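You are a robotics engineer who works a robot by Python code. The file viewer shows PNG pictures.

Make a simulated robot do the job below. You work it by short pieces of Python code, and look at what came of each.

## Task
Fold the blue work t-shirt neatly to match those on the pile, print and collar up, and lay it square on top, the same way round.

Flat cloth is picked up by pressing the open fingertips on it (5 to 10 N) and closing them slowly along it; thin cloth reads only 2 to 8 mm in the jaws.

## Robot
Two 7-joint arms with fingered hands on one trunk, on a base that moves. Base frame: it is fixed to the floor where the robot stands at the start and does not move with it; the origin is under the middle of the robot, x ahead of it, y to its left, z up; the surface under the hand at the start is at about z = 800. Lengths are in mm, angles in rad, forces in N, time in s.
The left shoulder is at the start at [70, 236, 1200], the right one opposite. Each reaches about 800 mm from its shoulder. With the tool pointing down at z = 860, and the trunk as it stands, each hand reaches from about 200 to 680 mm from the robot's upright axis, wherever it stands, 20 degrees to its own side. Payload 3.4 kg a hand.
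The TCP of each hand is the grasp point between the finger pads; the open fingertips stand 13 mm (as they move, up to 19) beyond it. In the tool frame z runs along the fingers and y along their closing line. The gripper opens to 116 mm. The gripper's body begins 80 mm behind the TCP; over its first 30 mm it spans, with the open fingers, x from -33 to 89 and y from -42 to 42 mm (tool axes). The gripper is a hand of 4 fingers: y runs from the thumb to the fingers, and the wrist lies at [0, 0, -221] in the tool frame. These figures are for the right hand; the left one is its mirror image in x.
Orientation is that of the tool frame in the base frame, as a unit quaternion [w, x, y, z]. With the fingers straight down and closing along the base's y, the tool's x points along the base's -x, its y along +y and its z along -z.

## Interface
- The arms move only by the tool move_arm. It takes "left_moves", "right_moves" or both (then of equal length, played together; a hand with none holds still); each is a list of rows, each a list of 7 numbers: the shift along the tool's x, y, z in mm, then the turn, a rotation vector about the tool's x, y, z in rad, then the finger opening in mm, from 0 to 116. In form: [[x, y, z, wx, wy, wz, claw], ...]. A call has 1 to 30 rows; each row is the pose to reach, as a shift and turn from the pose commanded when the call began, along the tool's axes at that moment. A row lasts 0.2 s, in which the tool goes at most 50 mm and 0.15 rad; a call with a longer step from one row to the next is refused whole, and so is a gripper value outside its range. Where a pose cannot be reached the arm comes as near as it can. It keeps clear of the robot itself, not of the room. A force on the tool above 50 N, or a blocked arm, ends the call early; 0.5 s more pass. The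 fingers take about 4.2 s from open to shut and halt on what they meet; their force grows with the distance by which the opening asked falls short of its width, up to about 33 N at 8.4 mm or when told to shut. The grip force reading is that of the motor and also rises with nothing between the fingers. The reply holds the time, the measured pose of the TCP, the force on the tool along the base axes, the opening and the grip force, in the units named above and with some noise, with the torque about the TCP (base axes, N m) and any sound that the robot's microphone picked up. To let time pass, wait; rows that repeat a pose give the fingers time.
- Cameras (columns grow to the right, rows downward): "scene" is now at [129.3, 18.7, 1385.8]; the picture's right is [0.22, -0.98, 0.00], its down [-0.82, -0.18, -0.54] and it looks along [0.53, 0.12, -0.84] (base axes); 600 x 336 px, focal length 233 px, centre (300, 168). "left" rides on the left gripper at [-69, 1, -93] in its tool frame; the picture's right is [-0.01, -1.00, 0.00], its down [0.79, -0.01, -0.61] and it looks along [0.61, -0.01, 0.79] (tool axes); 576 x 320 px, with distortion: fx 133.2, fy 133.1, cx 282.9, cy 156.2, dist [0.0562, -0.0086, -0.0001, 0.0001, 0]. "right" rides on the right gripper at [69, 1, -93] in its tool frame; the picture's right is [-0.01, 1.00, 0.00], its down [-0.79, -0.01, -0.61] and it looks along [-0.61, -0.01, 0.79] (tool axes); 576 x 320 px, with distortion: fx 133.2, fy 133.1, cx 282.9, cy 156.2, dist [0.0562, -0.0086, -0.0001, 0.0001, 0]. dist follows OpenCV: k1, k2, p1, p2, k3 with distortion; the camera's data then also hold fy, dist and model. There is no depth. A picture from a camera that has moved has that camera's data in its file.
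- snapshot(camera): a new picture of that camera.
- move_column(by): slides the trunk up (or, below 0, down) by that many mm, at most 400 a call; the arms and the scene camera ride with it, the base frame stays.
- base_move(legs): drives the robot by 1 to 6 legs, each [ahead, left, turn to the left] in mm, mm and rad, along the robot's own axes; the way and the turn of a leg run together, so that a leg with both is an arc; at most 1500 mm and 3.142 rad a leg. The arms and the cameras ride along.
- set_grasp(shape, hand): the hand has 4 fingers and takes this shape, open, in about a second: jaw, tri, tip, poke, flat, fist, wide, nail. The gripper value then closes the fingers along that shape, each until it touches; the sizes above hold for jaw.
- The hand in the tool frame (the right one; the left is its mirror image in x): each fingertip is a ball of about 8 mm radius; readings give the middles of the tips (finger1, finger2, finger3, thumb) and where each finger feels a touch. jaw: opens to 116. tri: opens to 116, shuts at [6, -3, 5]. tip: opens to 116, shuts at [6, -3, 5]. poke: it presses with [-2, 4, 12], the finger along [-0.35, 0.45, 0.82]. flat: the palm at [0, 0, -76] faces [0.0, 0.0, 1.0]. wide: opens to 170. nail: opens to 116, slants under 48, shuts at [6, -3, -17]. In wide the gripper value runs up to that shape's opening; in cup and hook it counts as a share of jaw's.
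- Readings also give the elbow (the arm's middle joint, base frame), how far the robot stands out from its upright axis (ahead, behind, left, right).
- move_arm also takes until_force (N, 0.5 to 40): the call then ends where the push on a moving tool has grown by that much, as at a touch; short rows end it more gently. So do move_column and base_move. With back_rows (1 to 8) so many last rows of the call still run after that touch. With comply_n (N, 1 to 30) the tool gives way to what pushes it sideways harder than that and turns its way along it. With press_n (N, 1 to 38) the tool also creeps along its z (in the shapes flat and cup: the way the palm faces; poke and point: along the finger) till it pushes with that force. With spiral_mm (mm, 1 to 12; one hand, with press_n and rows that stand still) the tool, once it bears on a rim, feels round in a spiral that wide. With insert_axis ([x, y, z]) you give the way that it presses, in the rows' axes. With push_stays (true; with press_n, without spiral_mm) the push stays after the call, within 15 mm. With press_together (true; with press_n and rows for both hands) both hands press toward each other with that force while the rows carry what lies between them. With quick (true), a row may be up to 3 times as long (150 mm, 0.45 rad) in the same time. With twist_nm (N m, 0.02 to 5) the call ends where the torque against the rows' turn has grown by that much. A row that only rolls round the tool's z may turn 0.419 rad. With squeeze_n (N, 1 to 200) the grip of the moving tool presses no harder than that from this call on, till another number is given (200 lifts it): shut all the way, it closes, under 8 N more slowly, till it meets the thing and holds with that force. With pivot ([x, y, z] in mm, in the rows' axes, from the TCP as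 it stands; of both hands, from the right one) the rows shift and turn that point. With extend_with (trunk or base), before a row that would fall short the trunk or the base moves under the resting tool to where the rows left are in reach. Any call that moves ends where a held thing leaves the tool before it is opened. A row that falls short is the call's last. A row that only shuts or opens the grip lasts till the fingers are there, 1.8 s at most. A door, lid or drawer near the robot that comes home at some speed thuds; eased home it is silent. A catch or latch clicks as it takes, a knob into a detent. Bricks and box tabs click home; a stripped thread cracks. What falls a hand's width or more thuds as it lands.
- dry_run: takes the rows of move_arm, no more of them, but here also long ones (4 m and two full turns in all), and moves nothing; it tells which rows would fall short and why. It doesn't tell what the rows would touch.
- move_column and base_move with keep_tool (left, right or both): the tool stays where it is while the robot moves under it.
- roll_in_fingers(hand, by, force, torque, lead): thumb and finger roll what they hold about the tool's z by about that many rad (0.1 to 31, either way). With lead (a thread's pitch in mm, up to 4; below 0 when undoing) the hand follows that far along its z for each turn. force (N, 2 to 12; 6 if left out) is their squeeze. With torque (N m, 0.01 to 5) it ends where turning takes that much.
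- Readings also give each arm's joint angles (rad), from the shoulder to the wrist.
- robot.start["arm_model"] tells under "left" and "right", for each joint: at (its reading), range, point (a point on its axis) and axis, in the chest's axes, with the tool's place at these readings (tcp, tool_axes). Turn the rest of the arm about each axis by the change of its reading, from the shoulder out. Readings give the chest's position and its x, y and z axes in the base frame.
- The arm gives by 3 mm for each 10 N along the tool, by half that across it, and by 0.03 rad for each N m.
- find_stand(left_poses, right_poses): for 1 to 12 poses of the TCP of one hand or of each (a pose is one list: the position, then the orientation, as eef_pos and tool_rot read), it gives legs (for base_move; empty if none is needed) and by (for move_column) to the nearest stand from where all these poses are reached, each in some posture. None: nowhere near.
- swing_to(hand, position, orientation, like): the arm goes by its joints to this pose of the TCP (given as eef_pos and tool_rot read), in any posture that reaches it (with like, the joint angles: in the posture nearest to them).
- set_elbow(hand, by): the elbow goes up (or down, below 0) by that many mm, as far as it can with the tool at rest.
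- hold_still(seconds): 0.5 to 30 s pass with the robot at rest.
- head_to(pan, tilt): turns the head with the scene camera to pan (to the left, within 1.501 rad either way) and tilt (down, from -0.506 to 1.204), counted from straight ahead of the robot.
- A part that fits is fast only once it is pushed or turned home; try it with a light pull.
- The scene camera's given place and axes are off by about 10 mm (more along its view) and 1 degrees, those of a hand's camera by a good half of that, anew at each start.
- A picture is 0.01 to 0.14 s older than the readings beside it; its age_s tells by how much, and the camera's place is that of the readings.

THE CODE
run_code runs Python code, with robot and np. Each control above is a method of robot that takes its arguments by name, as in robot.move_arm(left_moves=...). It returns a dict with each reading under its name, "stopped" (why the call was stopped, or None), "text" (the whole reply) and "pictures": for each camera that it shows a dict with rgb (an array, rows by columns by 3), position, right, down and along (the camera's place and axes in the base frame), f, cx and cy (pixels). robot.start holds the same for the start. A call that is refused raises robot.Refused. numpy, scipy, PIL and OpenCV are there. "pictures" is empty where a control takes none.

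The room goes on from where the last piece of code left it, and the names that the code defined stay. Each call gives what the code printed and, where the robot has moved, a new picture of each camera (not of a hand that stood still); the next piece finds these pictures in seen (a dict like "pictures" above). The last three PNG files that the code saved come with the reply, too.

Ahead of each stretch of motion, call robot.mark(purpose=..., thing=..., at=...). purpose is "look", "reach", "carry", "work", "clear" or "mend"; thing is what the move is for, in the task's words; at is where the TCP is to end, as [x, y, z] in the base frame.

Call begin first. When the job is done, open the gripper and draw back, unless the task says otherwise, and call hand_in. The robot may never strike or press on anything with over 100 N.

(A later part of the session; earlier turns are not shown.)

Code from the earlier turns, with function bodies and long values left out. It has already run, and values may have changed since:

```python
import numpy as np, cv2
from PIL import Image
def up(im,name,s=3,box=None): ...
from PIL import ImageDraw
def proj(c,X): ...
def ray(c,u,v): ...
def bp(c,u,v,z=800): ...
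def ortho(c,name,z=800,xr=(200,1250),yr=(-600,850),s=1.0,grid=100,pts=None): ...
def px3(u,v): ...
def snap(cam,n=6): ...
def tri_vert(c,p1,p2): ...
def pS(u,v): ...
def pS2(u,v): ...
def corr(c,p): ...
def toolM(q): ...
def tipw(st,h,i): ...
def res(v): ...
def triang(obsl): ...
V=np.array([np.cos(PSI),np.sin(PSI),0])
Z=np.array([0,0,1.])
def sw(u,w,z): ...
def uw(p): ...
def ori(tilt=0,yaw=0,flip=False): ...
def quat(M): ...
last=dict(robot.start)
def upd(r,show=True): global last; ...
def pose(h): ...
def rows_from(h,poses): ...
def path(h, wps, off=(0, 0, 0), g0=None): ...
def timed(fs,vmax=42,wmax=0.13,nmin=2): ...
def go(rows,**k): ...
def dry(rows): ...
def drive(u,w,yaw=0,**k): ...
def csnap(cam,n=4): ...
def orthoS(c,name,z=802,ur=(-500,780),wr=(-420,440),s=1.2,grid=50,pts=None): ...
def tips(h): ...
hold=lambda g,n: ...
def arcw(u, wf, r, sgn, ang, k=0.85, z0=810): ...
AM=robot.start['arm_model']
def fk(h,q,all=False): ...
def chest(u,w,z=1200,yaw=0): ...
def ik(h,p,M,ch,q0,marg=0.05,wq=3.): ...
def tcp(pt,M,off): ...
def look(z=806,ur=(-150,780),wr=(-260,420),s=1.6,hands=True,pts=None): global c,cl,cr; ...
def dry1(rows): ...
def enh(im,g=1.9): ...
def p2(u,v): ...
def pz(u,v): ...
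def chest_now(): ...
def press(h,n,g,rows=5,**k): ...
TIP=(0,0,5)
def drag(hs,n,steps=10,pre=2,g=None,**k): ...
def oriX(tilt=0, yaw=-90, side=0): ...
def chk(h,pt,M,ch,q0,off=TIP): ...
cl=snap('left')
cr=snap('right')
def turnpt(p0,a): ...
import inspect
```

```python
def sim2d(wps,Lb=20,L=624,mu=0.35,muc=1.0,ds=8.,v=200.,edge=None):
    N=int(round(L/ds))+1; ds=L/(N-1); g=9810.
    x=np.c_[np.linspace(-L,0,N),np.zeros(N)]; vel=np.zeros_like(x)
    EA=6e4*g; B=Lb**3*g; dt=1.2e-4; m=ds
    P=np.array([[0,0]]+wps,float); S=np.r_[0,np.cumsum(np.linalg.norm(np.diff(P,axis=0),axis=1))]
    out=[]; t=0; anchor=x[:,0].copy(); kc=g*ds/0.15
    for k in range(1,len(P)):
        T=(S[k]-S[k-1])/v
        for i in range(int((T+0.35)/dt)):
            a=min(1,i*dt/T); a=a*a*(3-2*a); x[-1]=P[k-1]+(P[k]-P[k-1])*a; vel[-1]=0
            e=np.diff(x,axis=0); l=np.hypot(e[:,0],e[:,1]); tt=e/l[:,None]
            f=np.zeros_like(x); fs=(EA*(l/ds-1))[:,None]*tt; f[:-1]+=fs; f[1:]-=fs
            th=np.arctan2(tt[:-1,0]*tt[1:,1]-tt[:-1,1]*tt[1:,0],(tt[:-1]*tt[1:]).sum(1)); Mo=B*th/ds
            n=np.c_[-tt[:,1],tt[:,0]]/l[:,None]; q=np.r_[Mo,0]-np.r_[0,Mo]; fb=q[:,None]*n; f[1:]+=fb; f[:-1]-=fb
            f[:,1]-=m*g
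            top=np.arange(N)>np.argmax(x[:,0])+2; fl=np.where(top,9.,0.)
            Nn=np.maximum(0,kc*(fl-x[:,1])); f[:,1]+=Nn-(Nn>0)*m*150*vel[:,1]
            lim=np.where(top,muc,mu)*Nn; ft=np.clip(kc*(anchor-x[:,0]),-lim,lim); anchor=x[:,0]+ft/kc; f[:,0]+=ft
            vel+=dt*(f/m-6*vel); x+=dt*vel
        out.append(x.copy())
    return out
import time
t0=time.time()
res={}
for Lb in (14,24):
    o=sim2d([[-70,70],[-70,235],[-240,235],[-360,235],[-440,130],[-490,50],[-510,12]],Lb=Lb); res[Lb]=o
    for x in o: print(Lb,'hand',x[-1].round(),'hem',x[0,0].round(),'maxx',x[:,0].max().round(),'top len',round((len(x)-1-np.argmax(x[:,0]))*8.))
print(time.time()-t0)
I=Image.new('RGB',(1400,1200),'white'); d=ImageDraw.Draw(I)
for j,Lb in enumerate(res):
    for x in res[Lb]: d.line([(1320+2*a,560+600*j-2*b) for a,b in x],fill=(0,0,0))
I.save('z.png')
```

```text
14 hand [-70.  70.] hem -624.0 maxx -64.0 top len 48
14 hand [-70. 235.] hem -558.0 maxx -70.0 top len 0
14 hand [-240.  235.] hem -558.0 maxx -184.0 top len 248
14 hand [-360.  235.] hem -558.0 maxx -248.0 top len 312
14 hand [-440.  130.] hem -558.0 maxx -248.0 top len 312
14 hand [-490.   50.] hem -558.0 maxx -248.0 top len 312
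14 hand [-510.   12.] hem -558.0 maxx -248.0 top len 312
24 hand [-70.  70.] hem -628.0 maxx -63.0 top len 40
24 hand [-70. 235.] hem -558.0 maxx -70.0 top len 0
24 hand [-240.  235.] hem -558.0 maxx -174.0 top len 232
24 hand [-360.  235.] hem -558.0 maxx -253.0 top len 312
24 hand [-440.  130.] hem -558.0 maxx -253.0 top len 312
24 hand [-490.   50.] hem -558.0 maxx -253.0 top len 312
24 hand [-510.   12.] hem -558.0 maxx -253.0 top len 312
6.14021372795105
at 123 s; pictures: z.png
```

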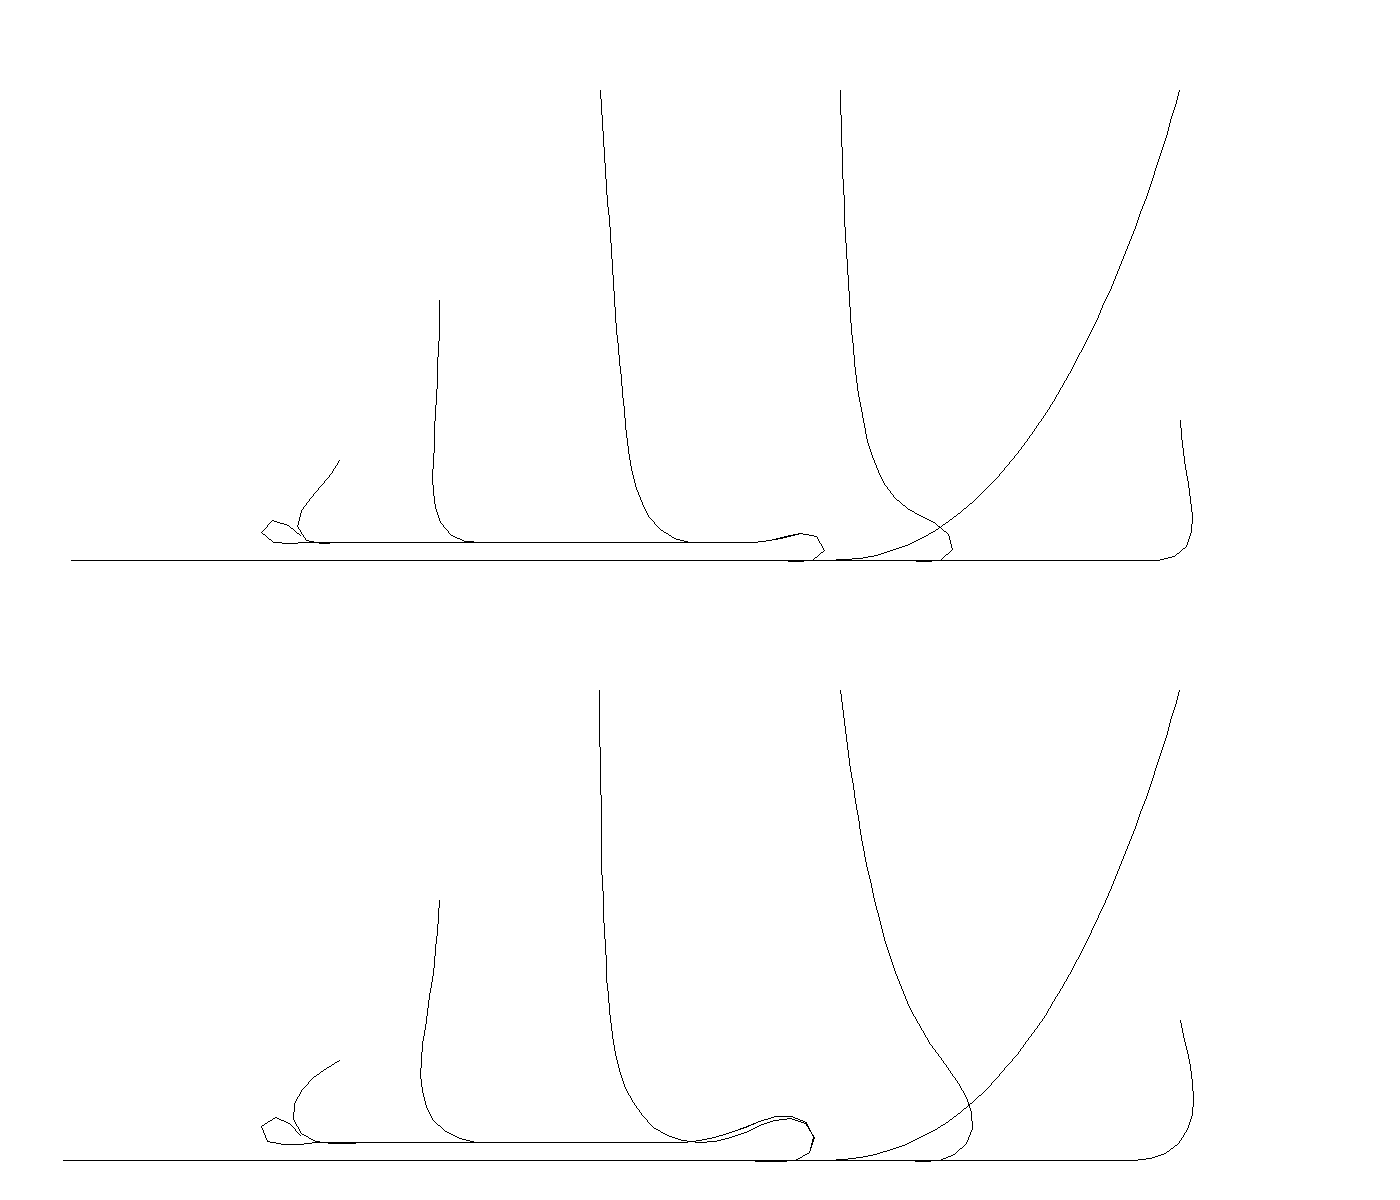

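```python
UC=286
for h,sg in (('left',1),('right',-1)):
    q=np.array(last[h+'_joint angles']); print(h)
    for (w,z,t,bw,tz) in [(200,1020,0,-378,1251),(250,880,0,-330,1110),(268,811,0,-330,1110),(240,811,0,-330,1110),(175,865,0,-330,1110),(175,1060,0,-330,1305),(-35,1060,0,-540,1305),(-100,970,20,-540,1305),(-170,890,40,-540,1305),(-227,830,52,-540,1305),(-300,850,52,-540,1305),(-300,950,40,-540,1305)]:
        ch=chest(UC,bw,tz); M=oriX(t,-90); pt=sw(UC+108*sg,w,z)
        print((w,z,t),chk(h,pt,M,ch,q)); q,e=ik(h,tcp(pt,M,TIP),M,ch,q)
print(AM['left']['range'])
```

```text
left
(200, 1020, 0) e0 q[ 1.6  0.3 -1.7  1.1  1.7 -1.5  0.8] wrist(body)[576. 108.  -5.] elbow[ 581.  -40. 1265.]
(250, 880, 0) e0 q[ 1.6  0.3 -1.7  1.1  1.7 -1.5  0.7] wrist(body)[577. 108.  -4.] elbow[ 579.    8. 1124.]
(268, 811, 0) e0 q[ 1.5  0.2 -1.7  0.9  1.6 -1.4  0.6] wrist(body)[595. 108. -73.] elbow[ 552.   12. 1089.]
(240, 811, 0) e0 q[ 1.5  0.3 -1.7  1.1  1.6 -1.4  0.8] wrist(body)[568. 108. -73.] elbow[ 583.    7. 1094.]
(175, 865, 0) e0 q[ 1.6  0.5 -1.7  1.5  1.6 -1.5  1. ] wrist(body)[503. 108. -19.] elbow[ 634.  -10. 1125.]
(175, 1060, 0) e0 q[ 1.6  0.5 -1.7  1.5  1.6 -1.5  1. ] wrist(body)[502. 108. -19.] elbow[ 634.  -10. 1320.]
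(-35, 1060, 0) e0 q[ 1.6  0.5 -1.7  1.5  1.6 -1.5  1. ] wrist(body)[502. 108. -19.] elbow[ 634. -220. 1320.]
(-100, 970, 20) e0 q[ 1.5  0.7 -1.9  2.1  0.9 -1.3  1.5] wrist(body)[ 360.  108. -122.] elbow[ 677. -247. 1272.]
(-170, 890, 40) e0 q[ 1.1  0.6 -2.1  2.2  0.1 -1.4  2. ] wrist(body)[ 222.  108. -241.] elbow[ 665. -265. 1193.]
(-227, 830, 52) e0 q[ 0.9  0.5 -2.3  2.  -0.3 -1.6  2.2] wrist(body)[ 132.  108. -336.] elbow[ 628. -290. 1127.]
(-300, 850, 52) e0 q[ 0.7  0.4 -2.4  2.1 -0.4 -1.9  2.2] wrist(body)[  59.  108. -316.] elbow[ 621. -311. 1105.]
(-300, 950, 40) e19 q[ 0.7  0.6 -2.   2.5 -0.3 -2.   1.8] wrist(body)[  87.   89. -199.] elbow[ 657. -334. 1109.]
right
(200, 1020, 0) e0 q[ 1.5  0.3 -1.4  1.1  1.4 -1.6  0.8] wrist(body)[ 575. -108.   -5.] elbow[ -10.  -40. 1232.]
(250, 880, 0) e0 q[ 1.5  0.3 -1.4  1.1  1.5 -1.6  0.7] wrist(body)[ 577. -108.   -3.] elbow[  -8.    9. 1092.]
(268, 811, 0) e0 q[ 1.4  0.2 -1.5  0.9  1.4 -1.5  0.6] wrist(body)[ 595. -108.  -72.] elbow[  18.    9. 1064.]
(240, 811, 0) e0 q[ 1.4  0.3 -1.5  1.1  1.4 -1.5  0.8] wrist(body)[ 568. -108.  -73.] elbow[ -13.    4. 1061.]
(175, 865, 0) e0 q[ 1.4  0.5 -1.4  1.5  1.4 -1.6  1. ] wrist(body)[ 503. -108.  -19.] elbow[ -63.  -11. 1079.]
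(175, 1060, 0) e0 q[ 1.4  0.5 -1.4  1.5  1.4 -1.6  1. ] wrist(body)[ 503. -108.  -18.] elbow[ -63.  -11. 1274.]
(-35, 1060, 0) e0 q[ 1.4  0.5 -1.4  1.5  1.4 -1.6  1. ] wrist(body)[ 503. -108.  -18.] elbow[ -63. -221. 1274.]
(-100, 970, 20) e0 q[ 1.2  0.7 -1.6  2.1  0.9 -1.4  1.4] wrist(body)[ 360. -108. -122.] elbow[-112. -262. 1225.]
(-170, 890, 40) e0 q[ 0.9  0.7 -1.9  2.2 -0.  -1.5  1.8] wrist(body)[ 222. -108. -241.] elbow[-110. -297. 1161.]
(-227, 830, 52) e0 q[ 0.7  0.6 -2.1  2.  -0.5 -1.6  2.1] wrist(body)[ 132. -108. -335.] elbow[ -81. -326. 1110.]
(-300, 850, 52) e0 q[ 0.6  0.6 -2.2  2.1 -0.6 -1.8  2.1] wrist(body)[  59. -108. -316.] elbow[ -78. -348. 1093.]
(-300, 950, 40) e18 q[ 0.6  0.6 -2.   2.5 -0.3 -2.   1.8] wrist(body)[  87.  -90. -198.] elbow[ -88. -339. 1105.]
[[-1.15192, 2.96706], [-0.40143, 2.56563], [-2.56563, 2.56563], [0.03491, 2.51327], [-2.86234, 2.86234], [-2.00713, 2.00713], [-3.00197, 3.00197]]
at 123 s; pictures: none, as the robot has not moved
```

```python
robot.mark(purpose='reach',thing='shoulders of the blue t-shirt',at=sw(UC,245,880).tolist())
M0=oriX(0,-90)
pl,Ml=pose('left');pr,Mr=pose('right')
fl=path('left',[(pl+45*Z,Ml,40),(sw(266+108,197,1020),M0,40)])
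fr=path('right',[(pr+45*Z+10*V,Mr,76),(sw(266-108,197,1020),M0,40)])
rows=timed({'left':fl,'right':fr}); print(len(rows['left_moves']),dry1(rows))
```

```text
15 every row is in reach
at 123 s; pictures: scene
```

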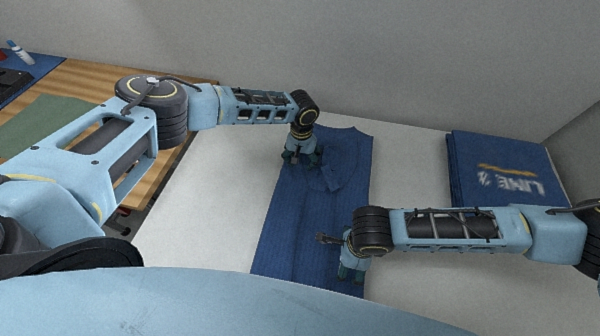

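```python
fr=path('right',[(pr+45*Z+10*V,Mr,82),(sw(266-108,197,1020),M0,40)],g0=82)
fl=path('left',[(pl+45*Z,Ml,40),(sw(266+108,197,1020),M0,40)],g0=40)
rows=timed({'left':fl,'right':fr}); go(rows)
look(z=808,ur=(-420,620),wr=(-300,420),s=1.3)
```

```text
t 127.0 stopped None base [293.3, 221.8, 0.07] chest z 1249.5
  left uwz [ 374.2  196.4 1018. ] zax [ 0.  0. -1.] F [-0.1, -0.9, -0.4] gap 39.5 gf 0.1 q [1.599, 0.36, -1.646, 1.147, 1.618, -1.52, 0.789]
  right uwz [ 155.9  197.  1016.6] zax [-0.  0. -1.] F [0.2, 0.4, -0.1] gap 40.6 gf 0.0 q [1.517, 0.346, -1.51, 1.131, 1.508, -1.587, 0.787]
at 127 s; pictures: scene, right, left, s.png, o1.png, h.png
```

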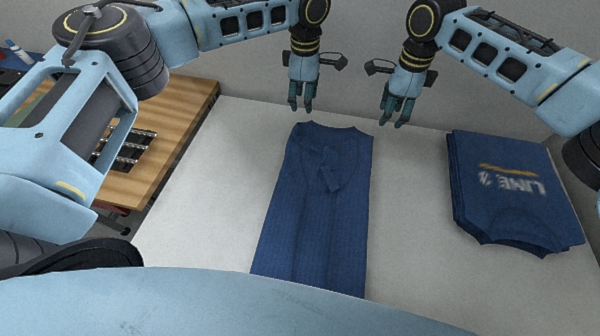

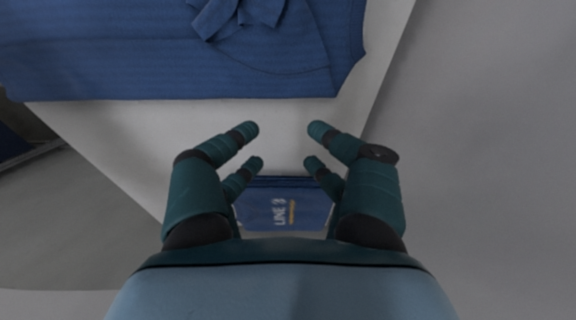

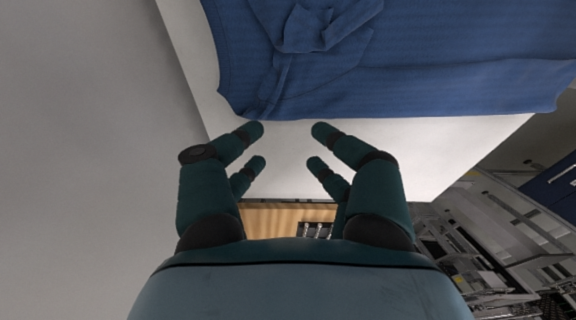

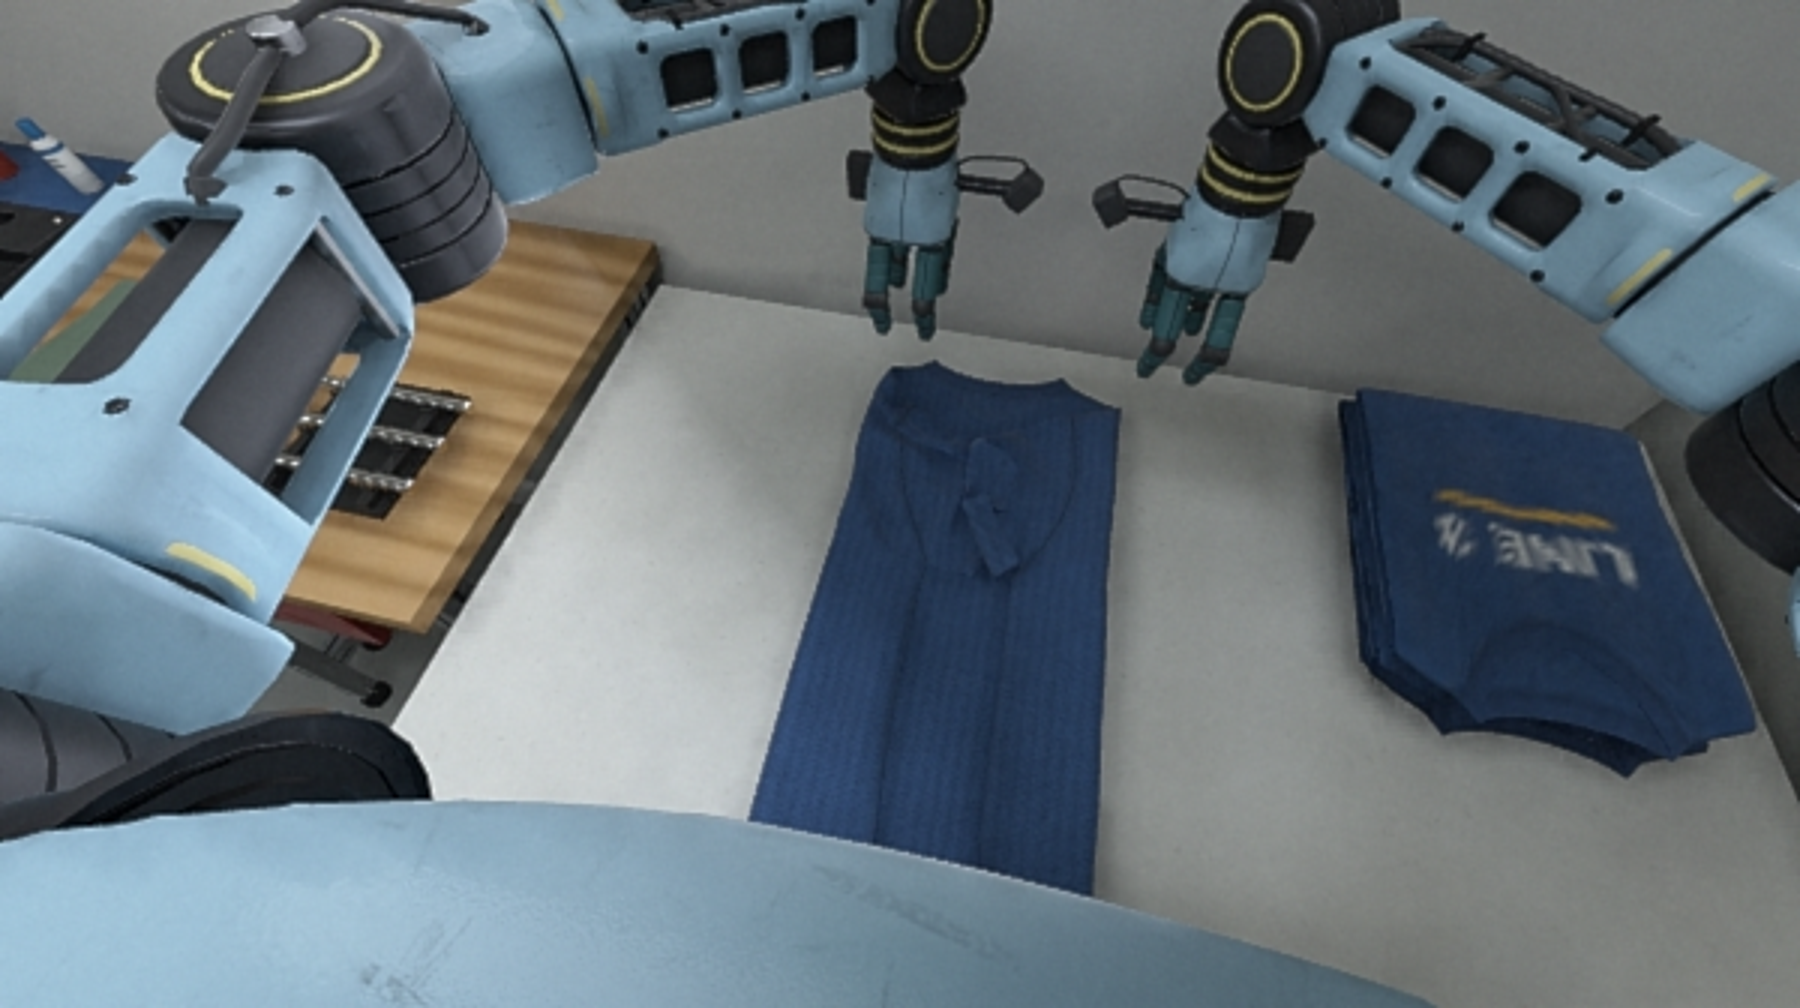

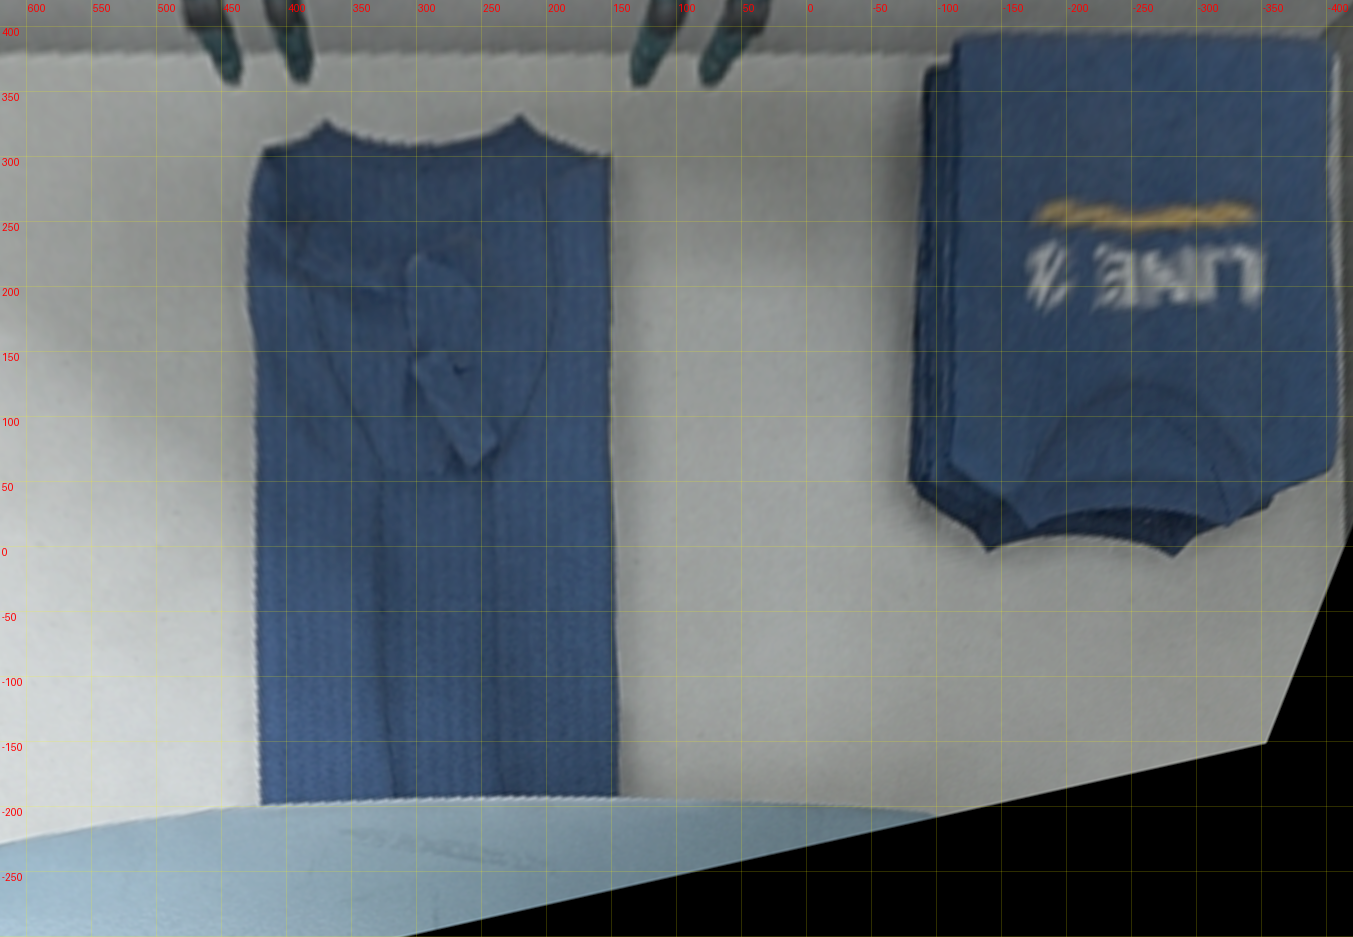

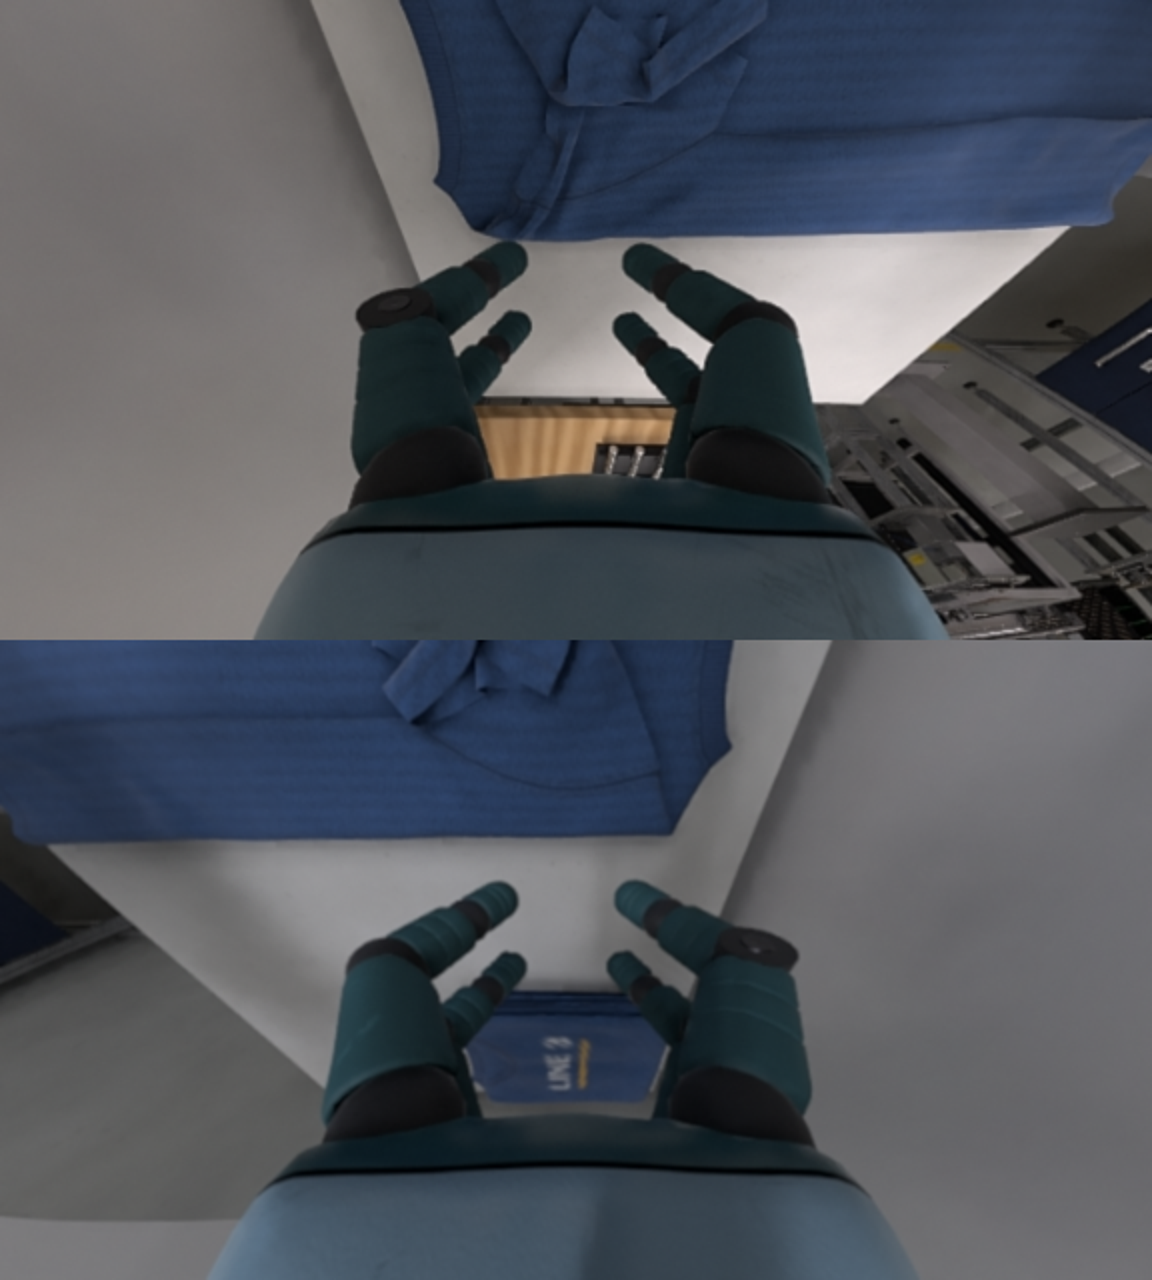

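```python
orthoS(cl,'o2.png',z=806,ur=(100,480),wr=(-450,380),s=1.6)
orthoS(cr,'o3.png',z=806,ur=(100,480),wr=(-450,380),s=1.6)
Image.fromarray(np.hstack([np.array(Image.open('o2.png')),np.array(Image.open('o3.png'))])).save('o2.png')
up(cl['rgb'][0:140,180:400],'z.png',6)
```

```text
at 127 s; pictures: o3.png, o2.png, z.png
```

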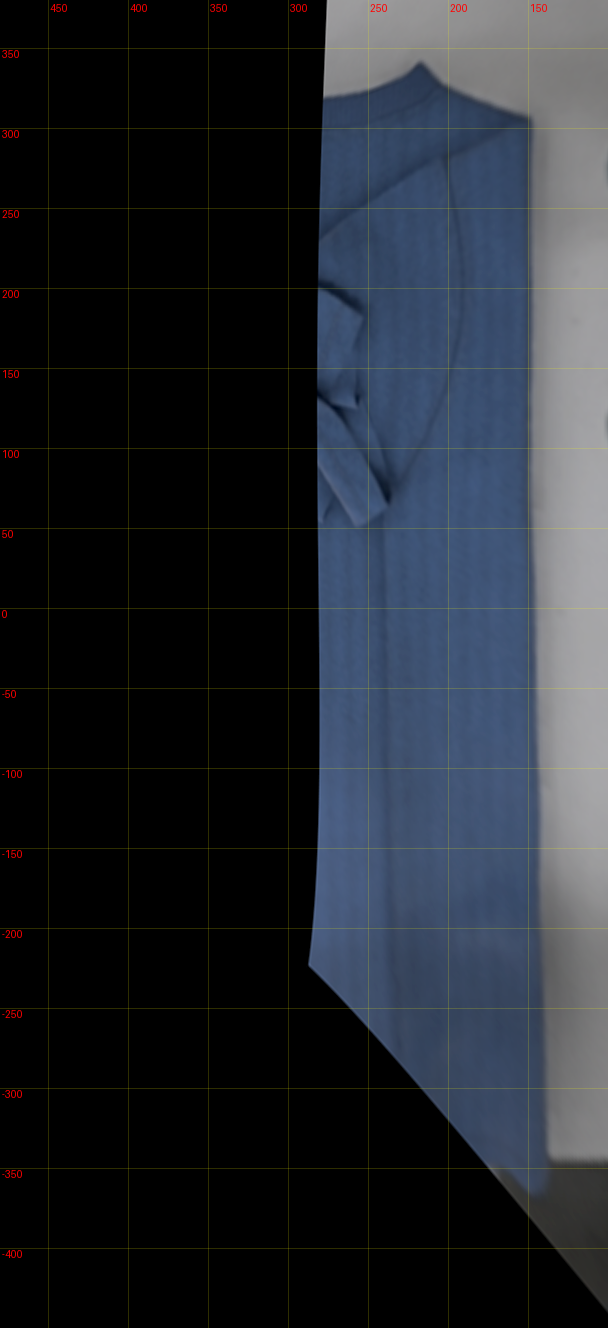

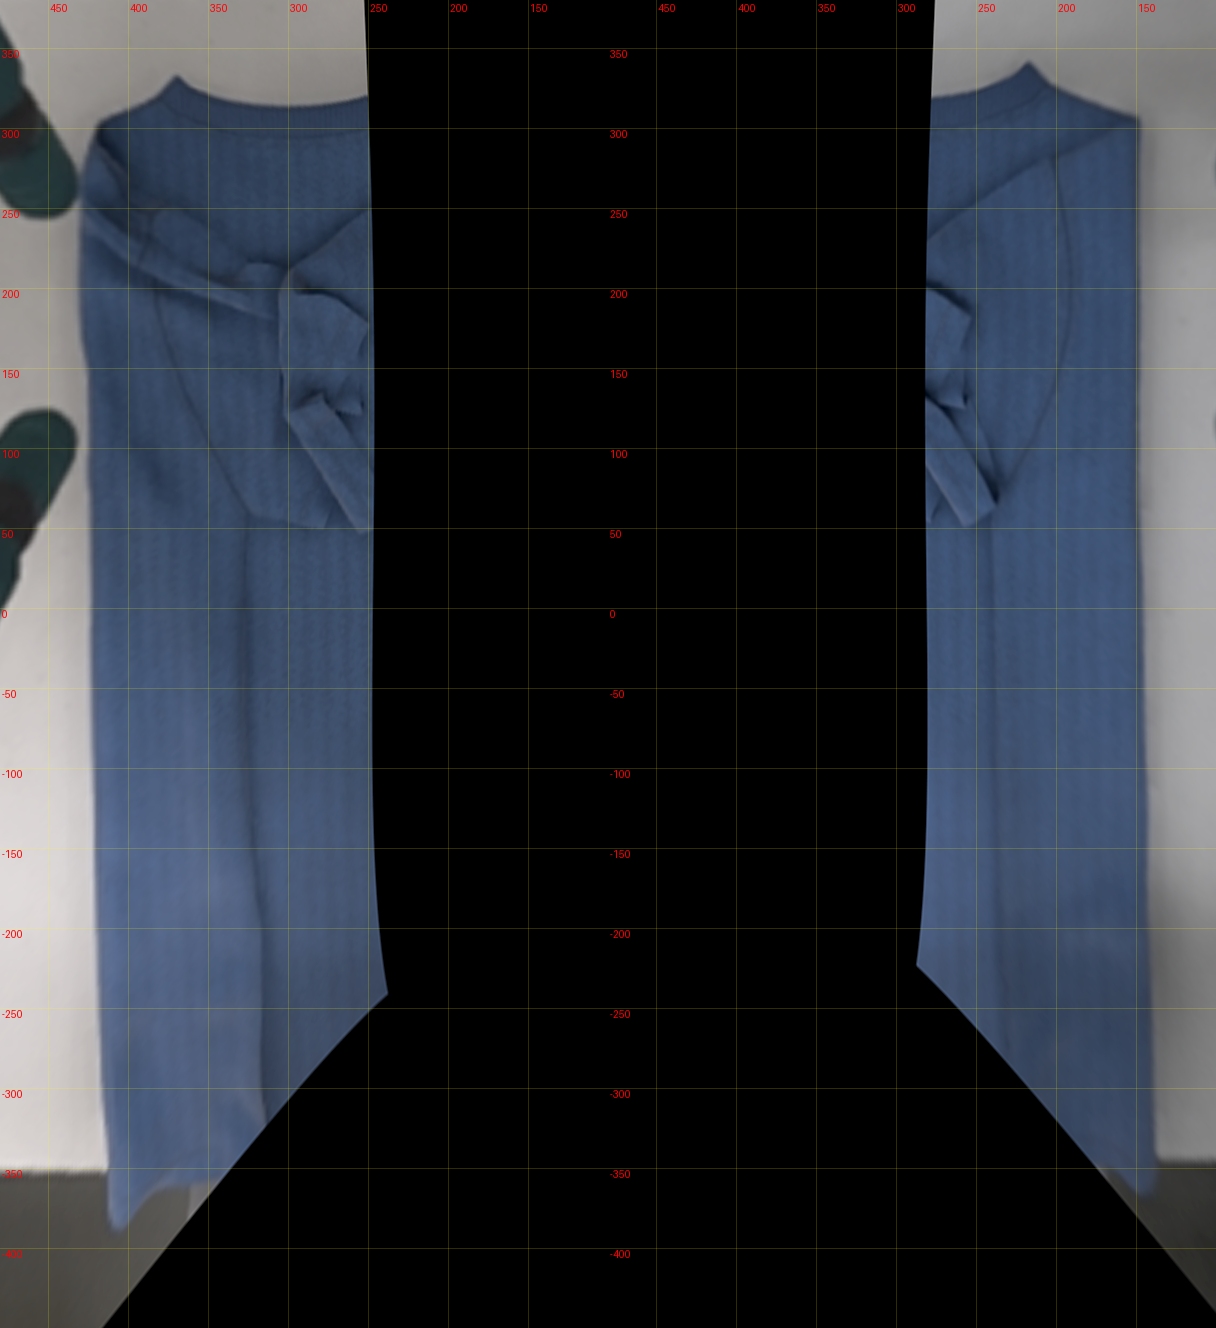

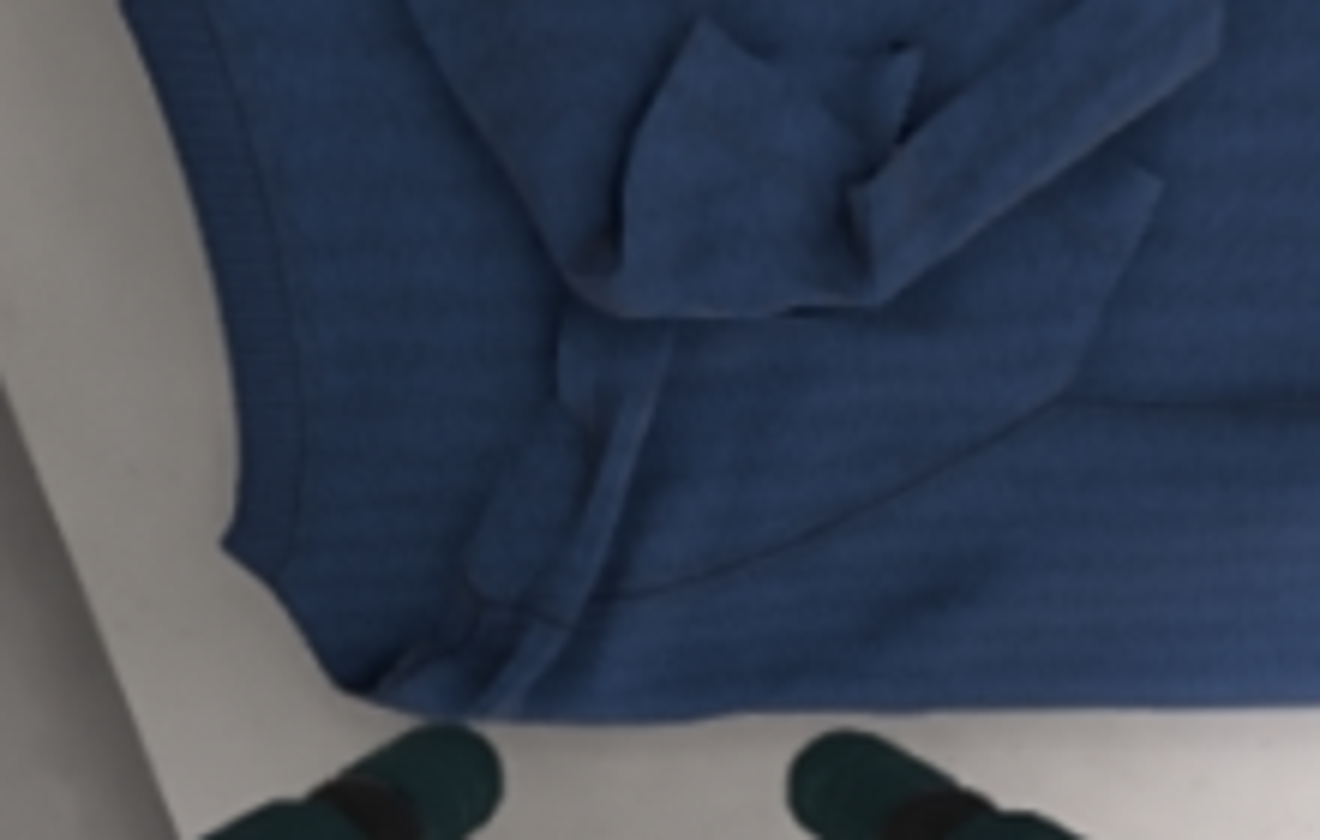

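```python
robot.mark(purpose='reach',thing='shoulders of the blue t-shirt',at=sw(UC+108,245,868).tolist())
drive(UC,-330)
upd(robot.move_column(by=-150))
cl=csnap('left');cr=csnap('right')
Image.fromarray(np.vstack([cl['rgb'],cr['rgb']])).resize((1152,1280),Image.BICUBIC).save('h.png')
orthoS(cl,'o2.png',z=805,ur=(290,470),wr=(150,370),s=4,grid=20)
orthoS(cr,'o3.png',z=805,ur=(110,290),wr=(150,370),s=4,grid=20)
Image.fromarray(np.hstack([np.array(Image.open('o2.png')),np.array(Image.open('o3.png'))])).save('o2.png')
```

```text
leg [45.05759761619551, 23.069076069867865, 0.0006858347057703412]
t 128.8 stopped None base [333.0, 249.7, 0.071] chest z 1249.5
  left uwz [ 396.3  242.2 1018.3] zax [ 0.  0. -1.] F [-0.5, -0.6, -0.2] gap 39.5 gf 0.0 q [1.599, 0.36, -1.646, 1.147, 1.618, -1.52, 0.787]
  right uwz [ 177.8  242.2 1016.6] zax [-0.  0. -1.] F [0.4, -0.2, -0.7] gap 40.6 gf 0.0 q [1.517, 0.344, -1.51, 1.129, 1.508, -1.587, 0.785]
t 131.2 stopped None base [333.0, 249.7, 0.071] chest z 1098.9
  left uwz [396.3 242.9 868.3] zax [ 0.  0. -1.] F [-0.4, -0.3, -0.5] gap 39.5 gf 0.1 q [1.606, 0.358, -1.653, 1.143, 1.627, -1.518, 0.787]
  right uwz [177.8 242.5 866.9] zax [-0.  0. -1.] F [0.2, 0.3, 0.0] gap 40.6 gf 0.1 q [1.52, 0.346, -1.511, 1.131, 1.511, -1.587, 0.787]
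at 131 s; pictures: scene, right, left, h.png, o3.png, o2.png
```

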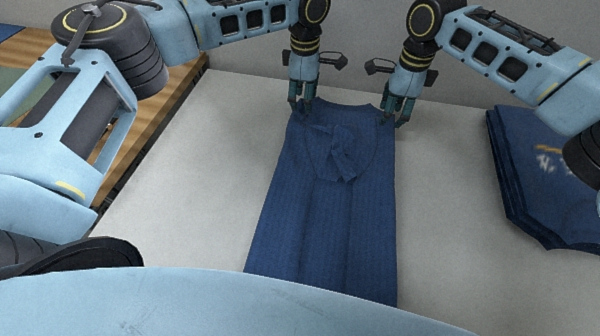

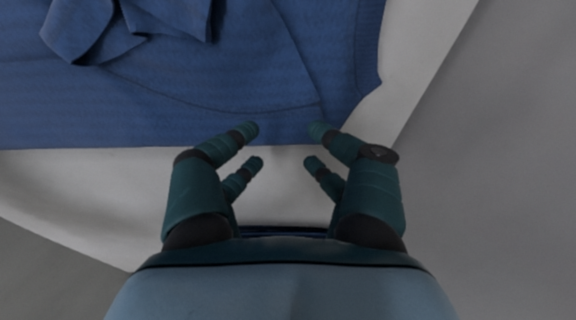

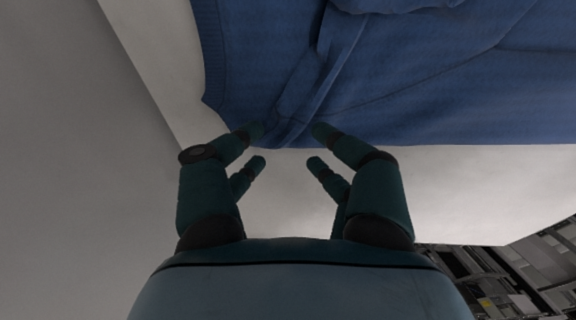

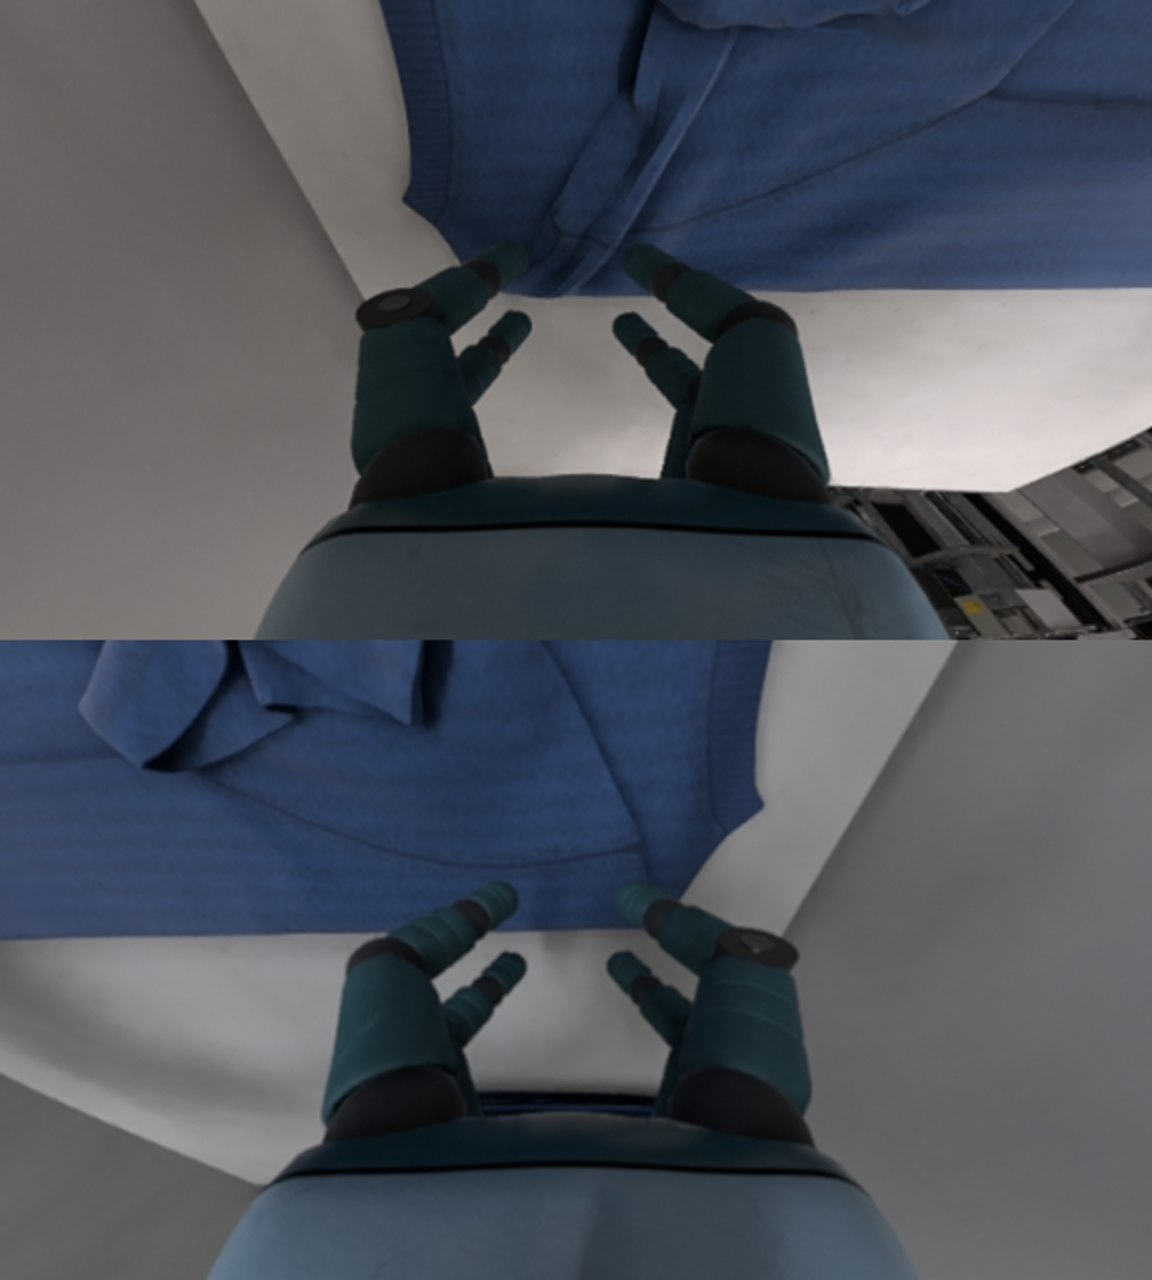

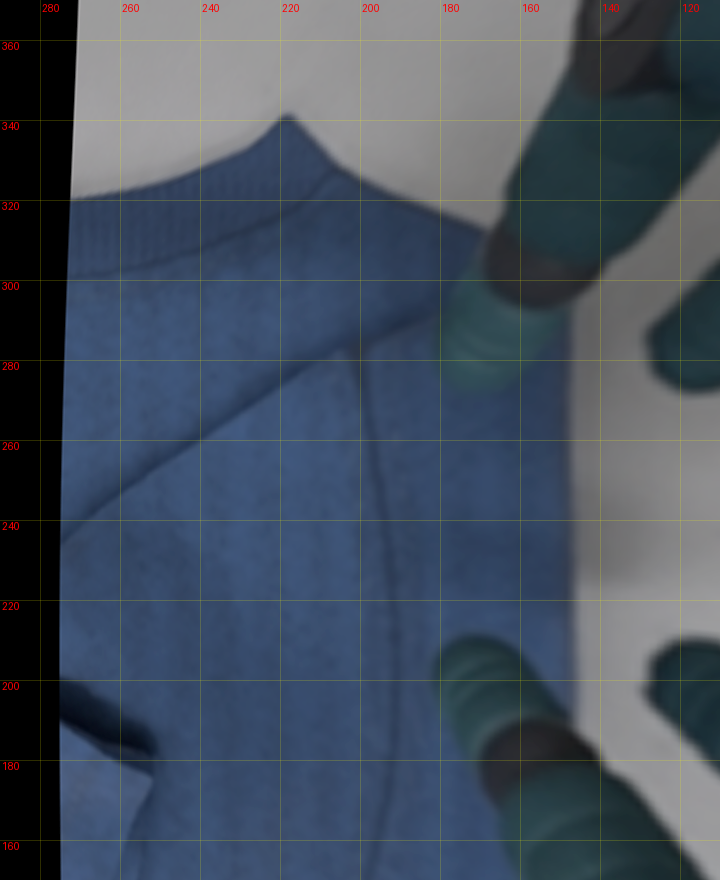

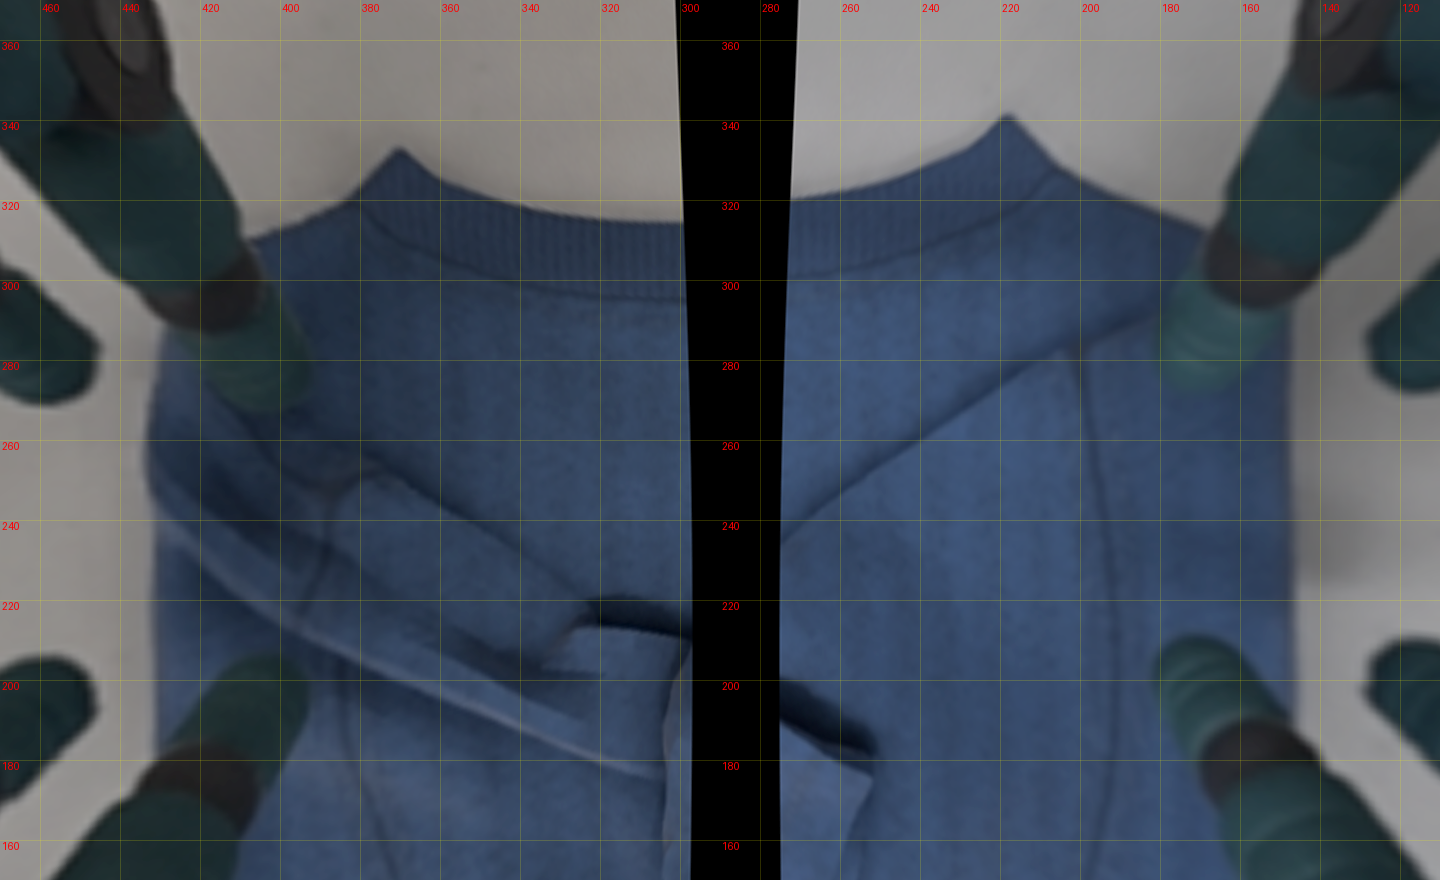

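```python
robot.mark(purpose='reach',thing='shoulders of the blue t-shirt',at=sw(388,273,816).tolist())
fl=path('left',[(sw(389,270,838),M0,42),(sw(388,273,819),M0,42)],g0=40)
fr=path('right',[(sw(182,273,838),M0,42),(sw(183,276,819),M0,42)],g0=40)
rows=timed({'left':fl,'right':fr},vmax=25); d=dry1(rows); print(d)
if 'every row' in d:
    go(rows)
    print([uw(t).round() for t in tips('left')],[uw(t).round() for t in tips('right')])
    cl=csnap('left');cr=csnap('right')
    Image.fromarray(np.vstack([cl['rgb'],cr['rgb']])).resize((1152,1280),Image.BICUBIC).save('h.png')
```

```text
every row is in reach
t 132.6 stopped None base [333.0, 249.7, 0.071] chest z 1098.9
  left uwz [388.1 272.8 818.5] zax [-0. -0. -1.] F [-0.8, -0.7, 0.3] gap 40.8 gf 0.0 q [1.503, 0.192, -1.66, 0.833, 1.588, -1.45, 0.644]
  right uwz [183.4 275.9 818.9] zax [-0.  0. -1.] F [0.0, 0.4, 0.3] gap 42.4 gf 0.1 q [1.447, 0.168, -1.524, 0.784, 1.468, -1.503, 0.618]
[array([370., 302., 813.]), array([407., 302., 814.]), array([407., 244., 814.]), array([370., 245., 813.])] [array([202., 305., 815.]), array([164., 305., 815.]), array([164., 247., 815.]), array([201., 248., 815.])]
at 133 s; pictures: scene, right, left, h.png
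```

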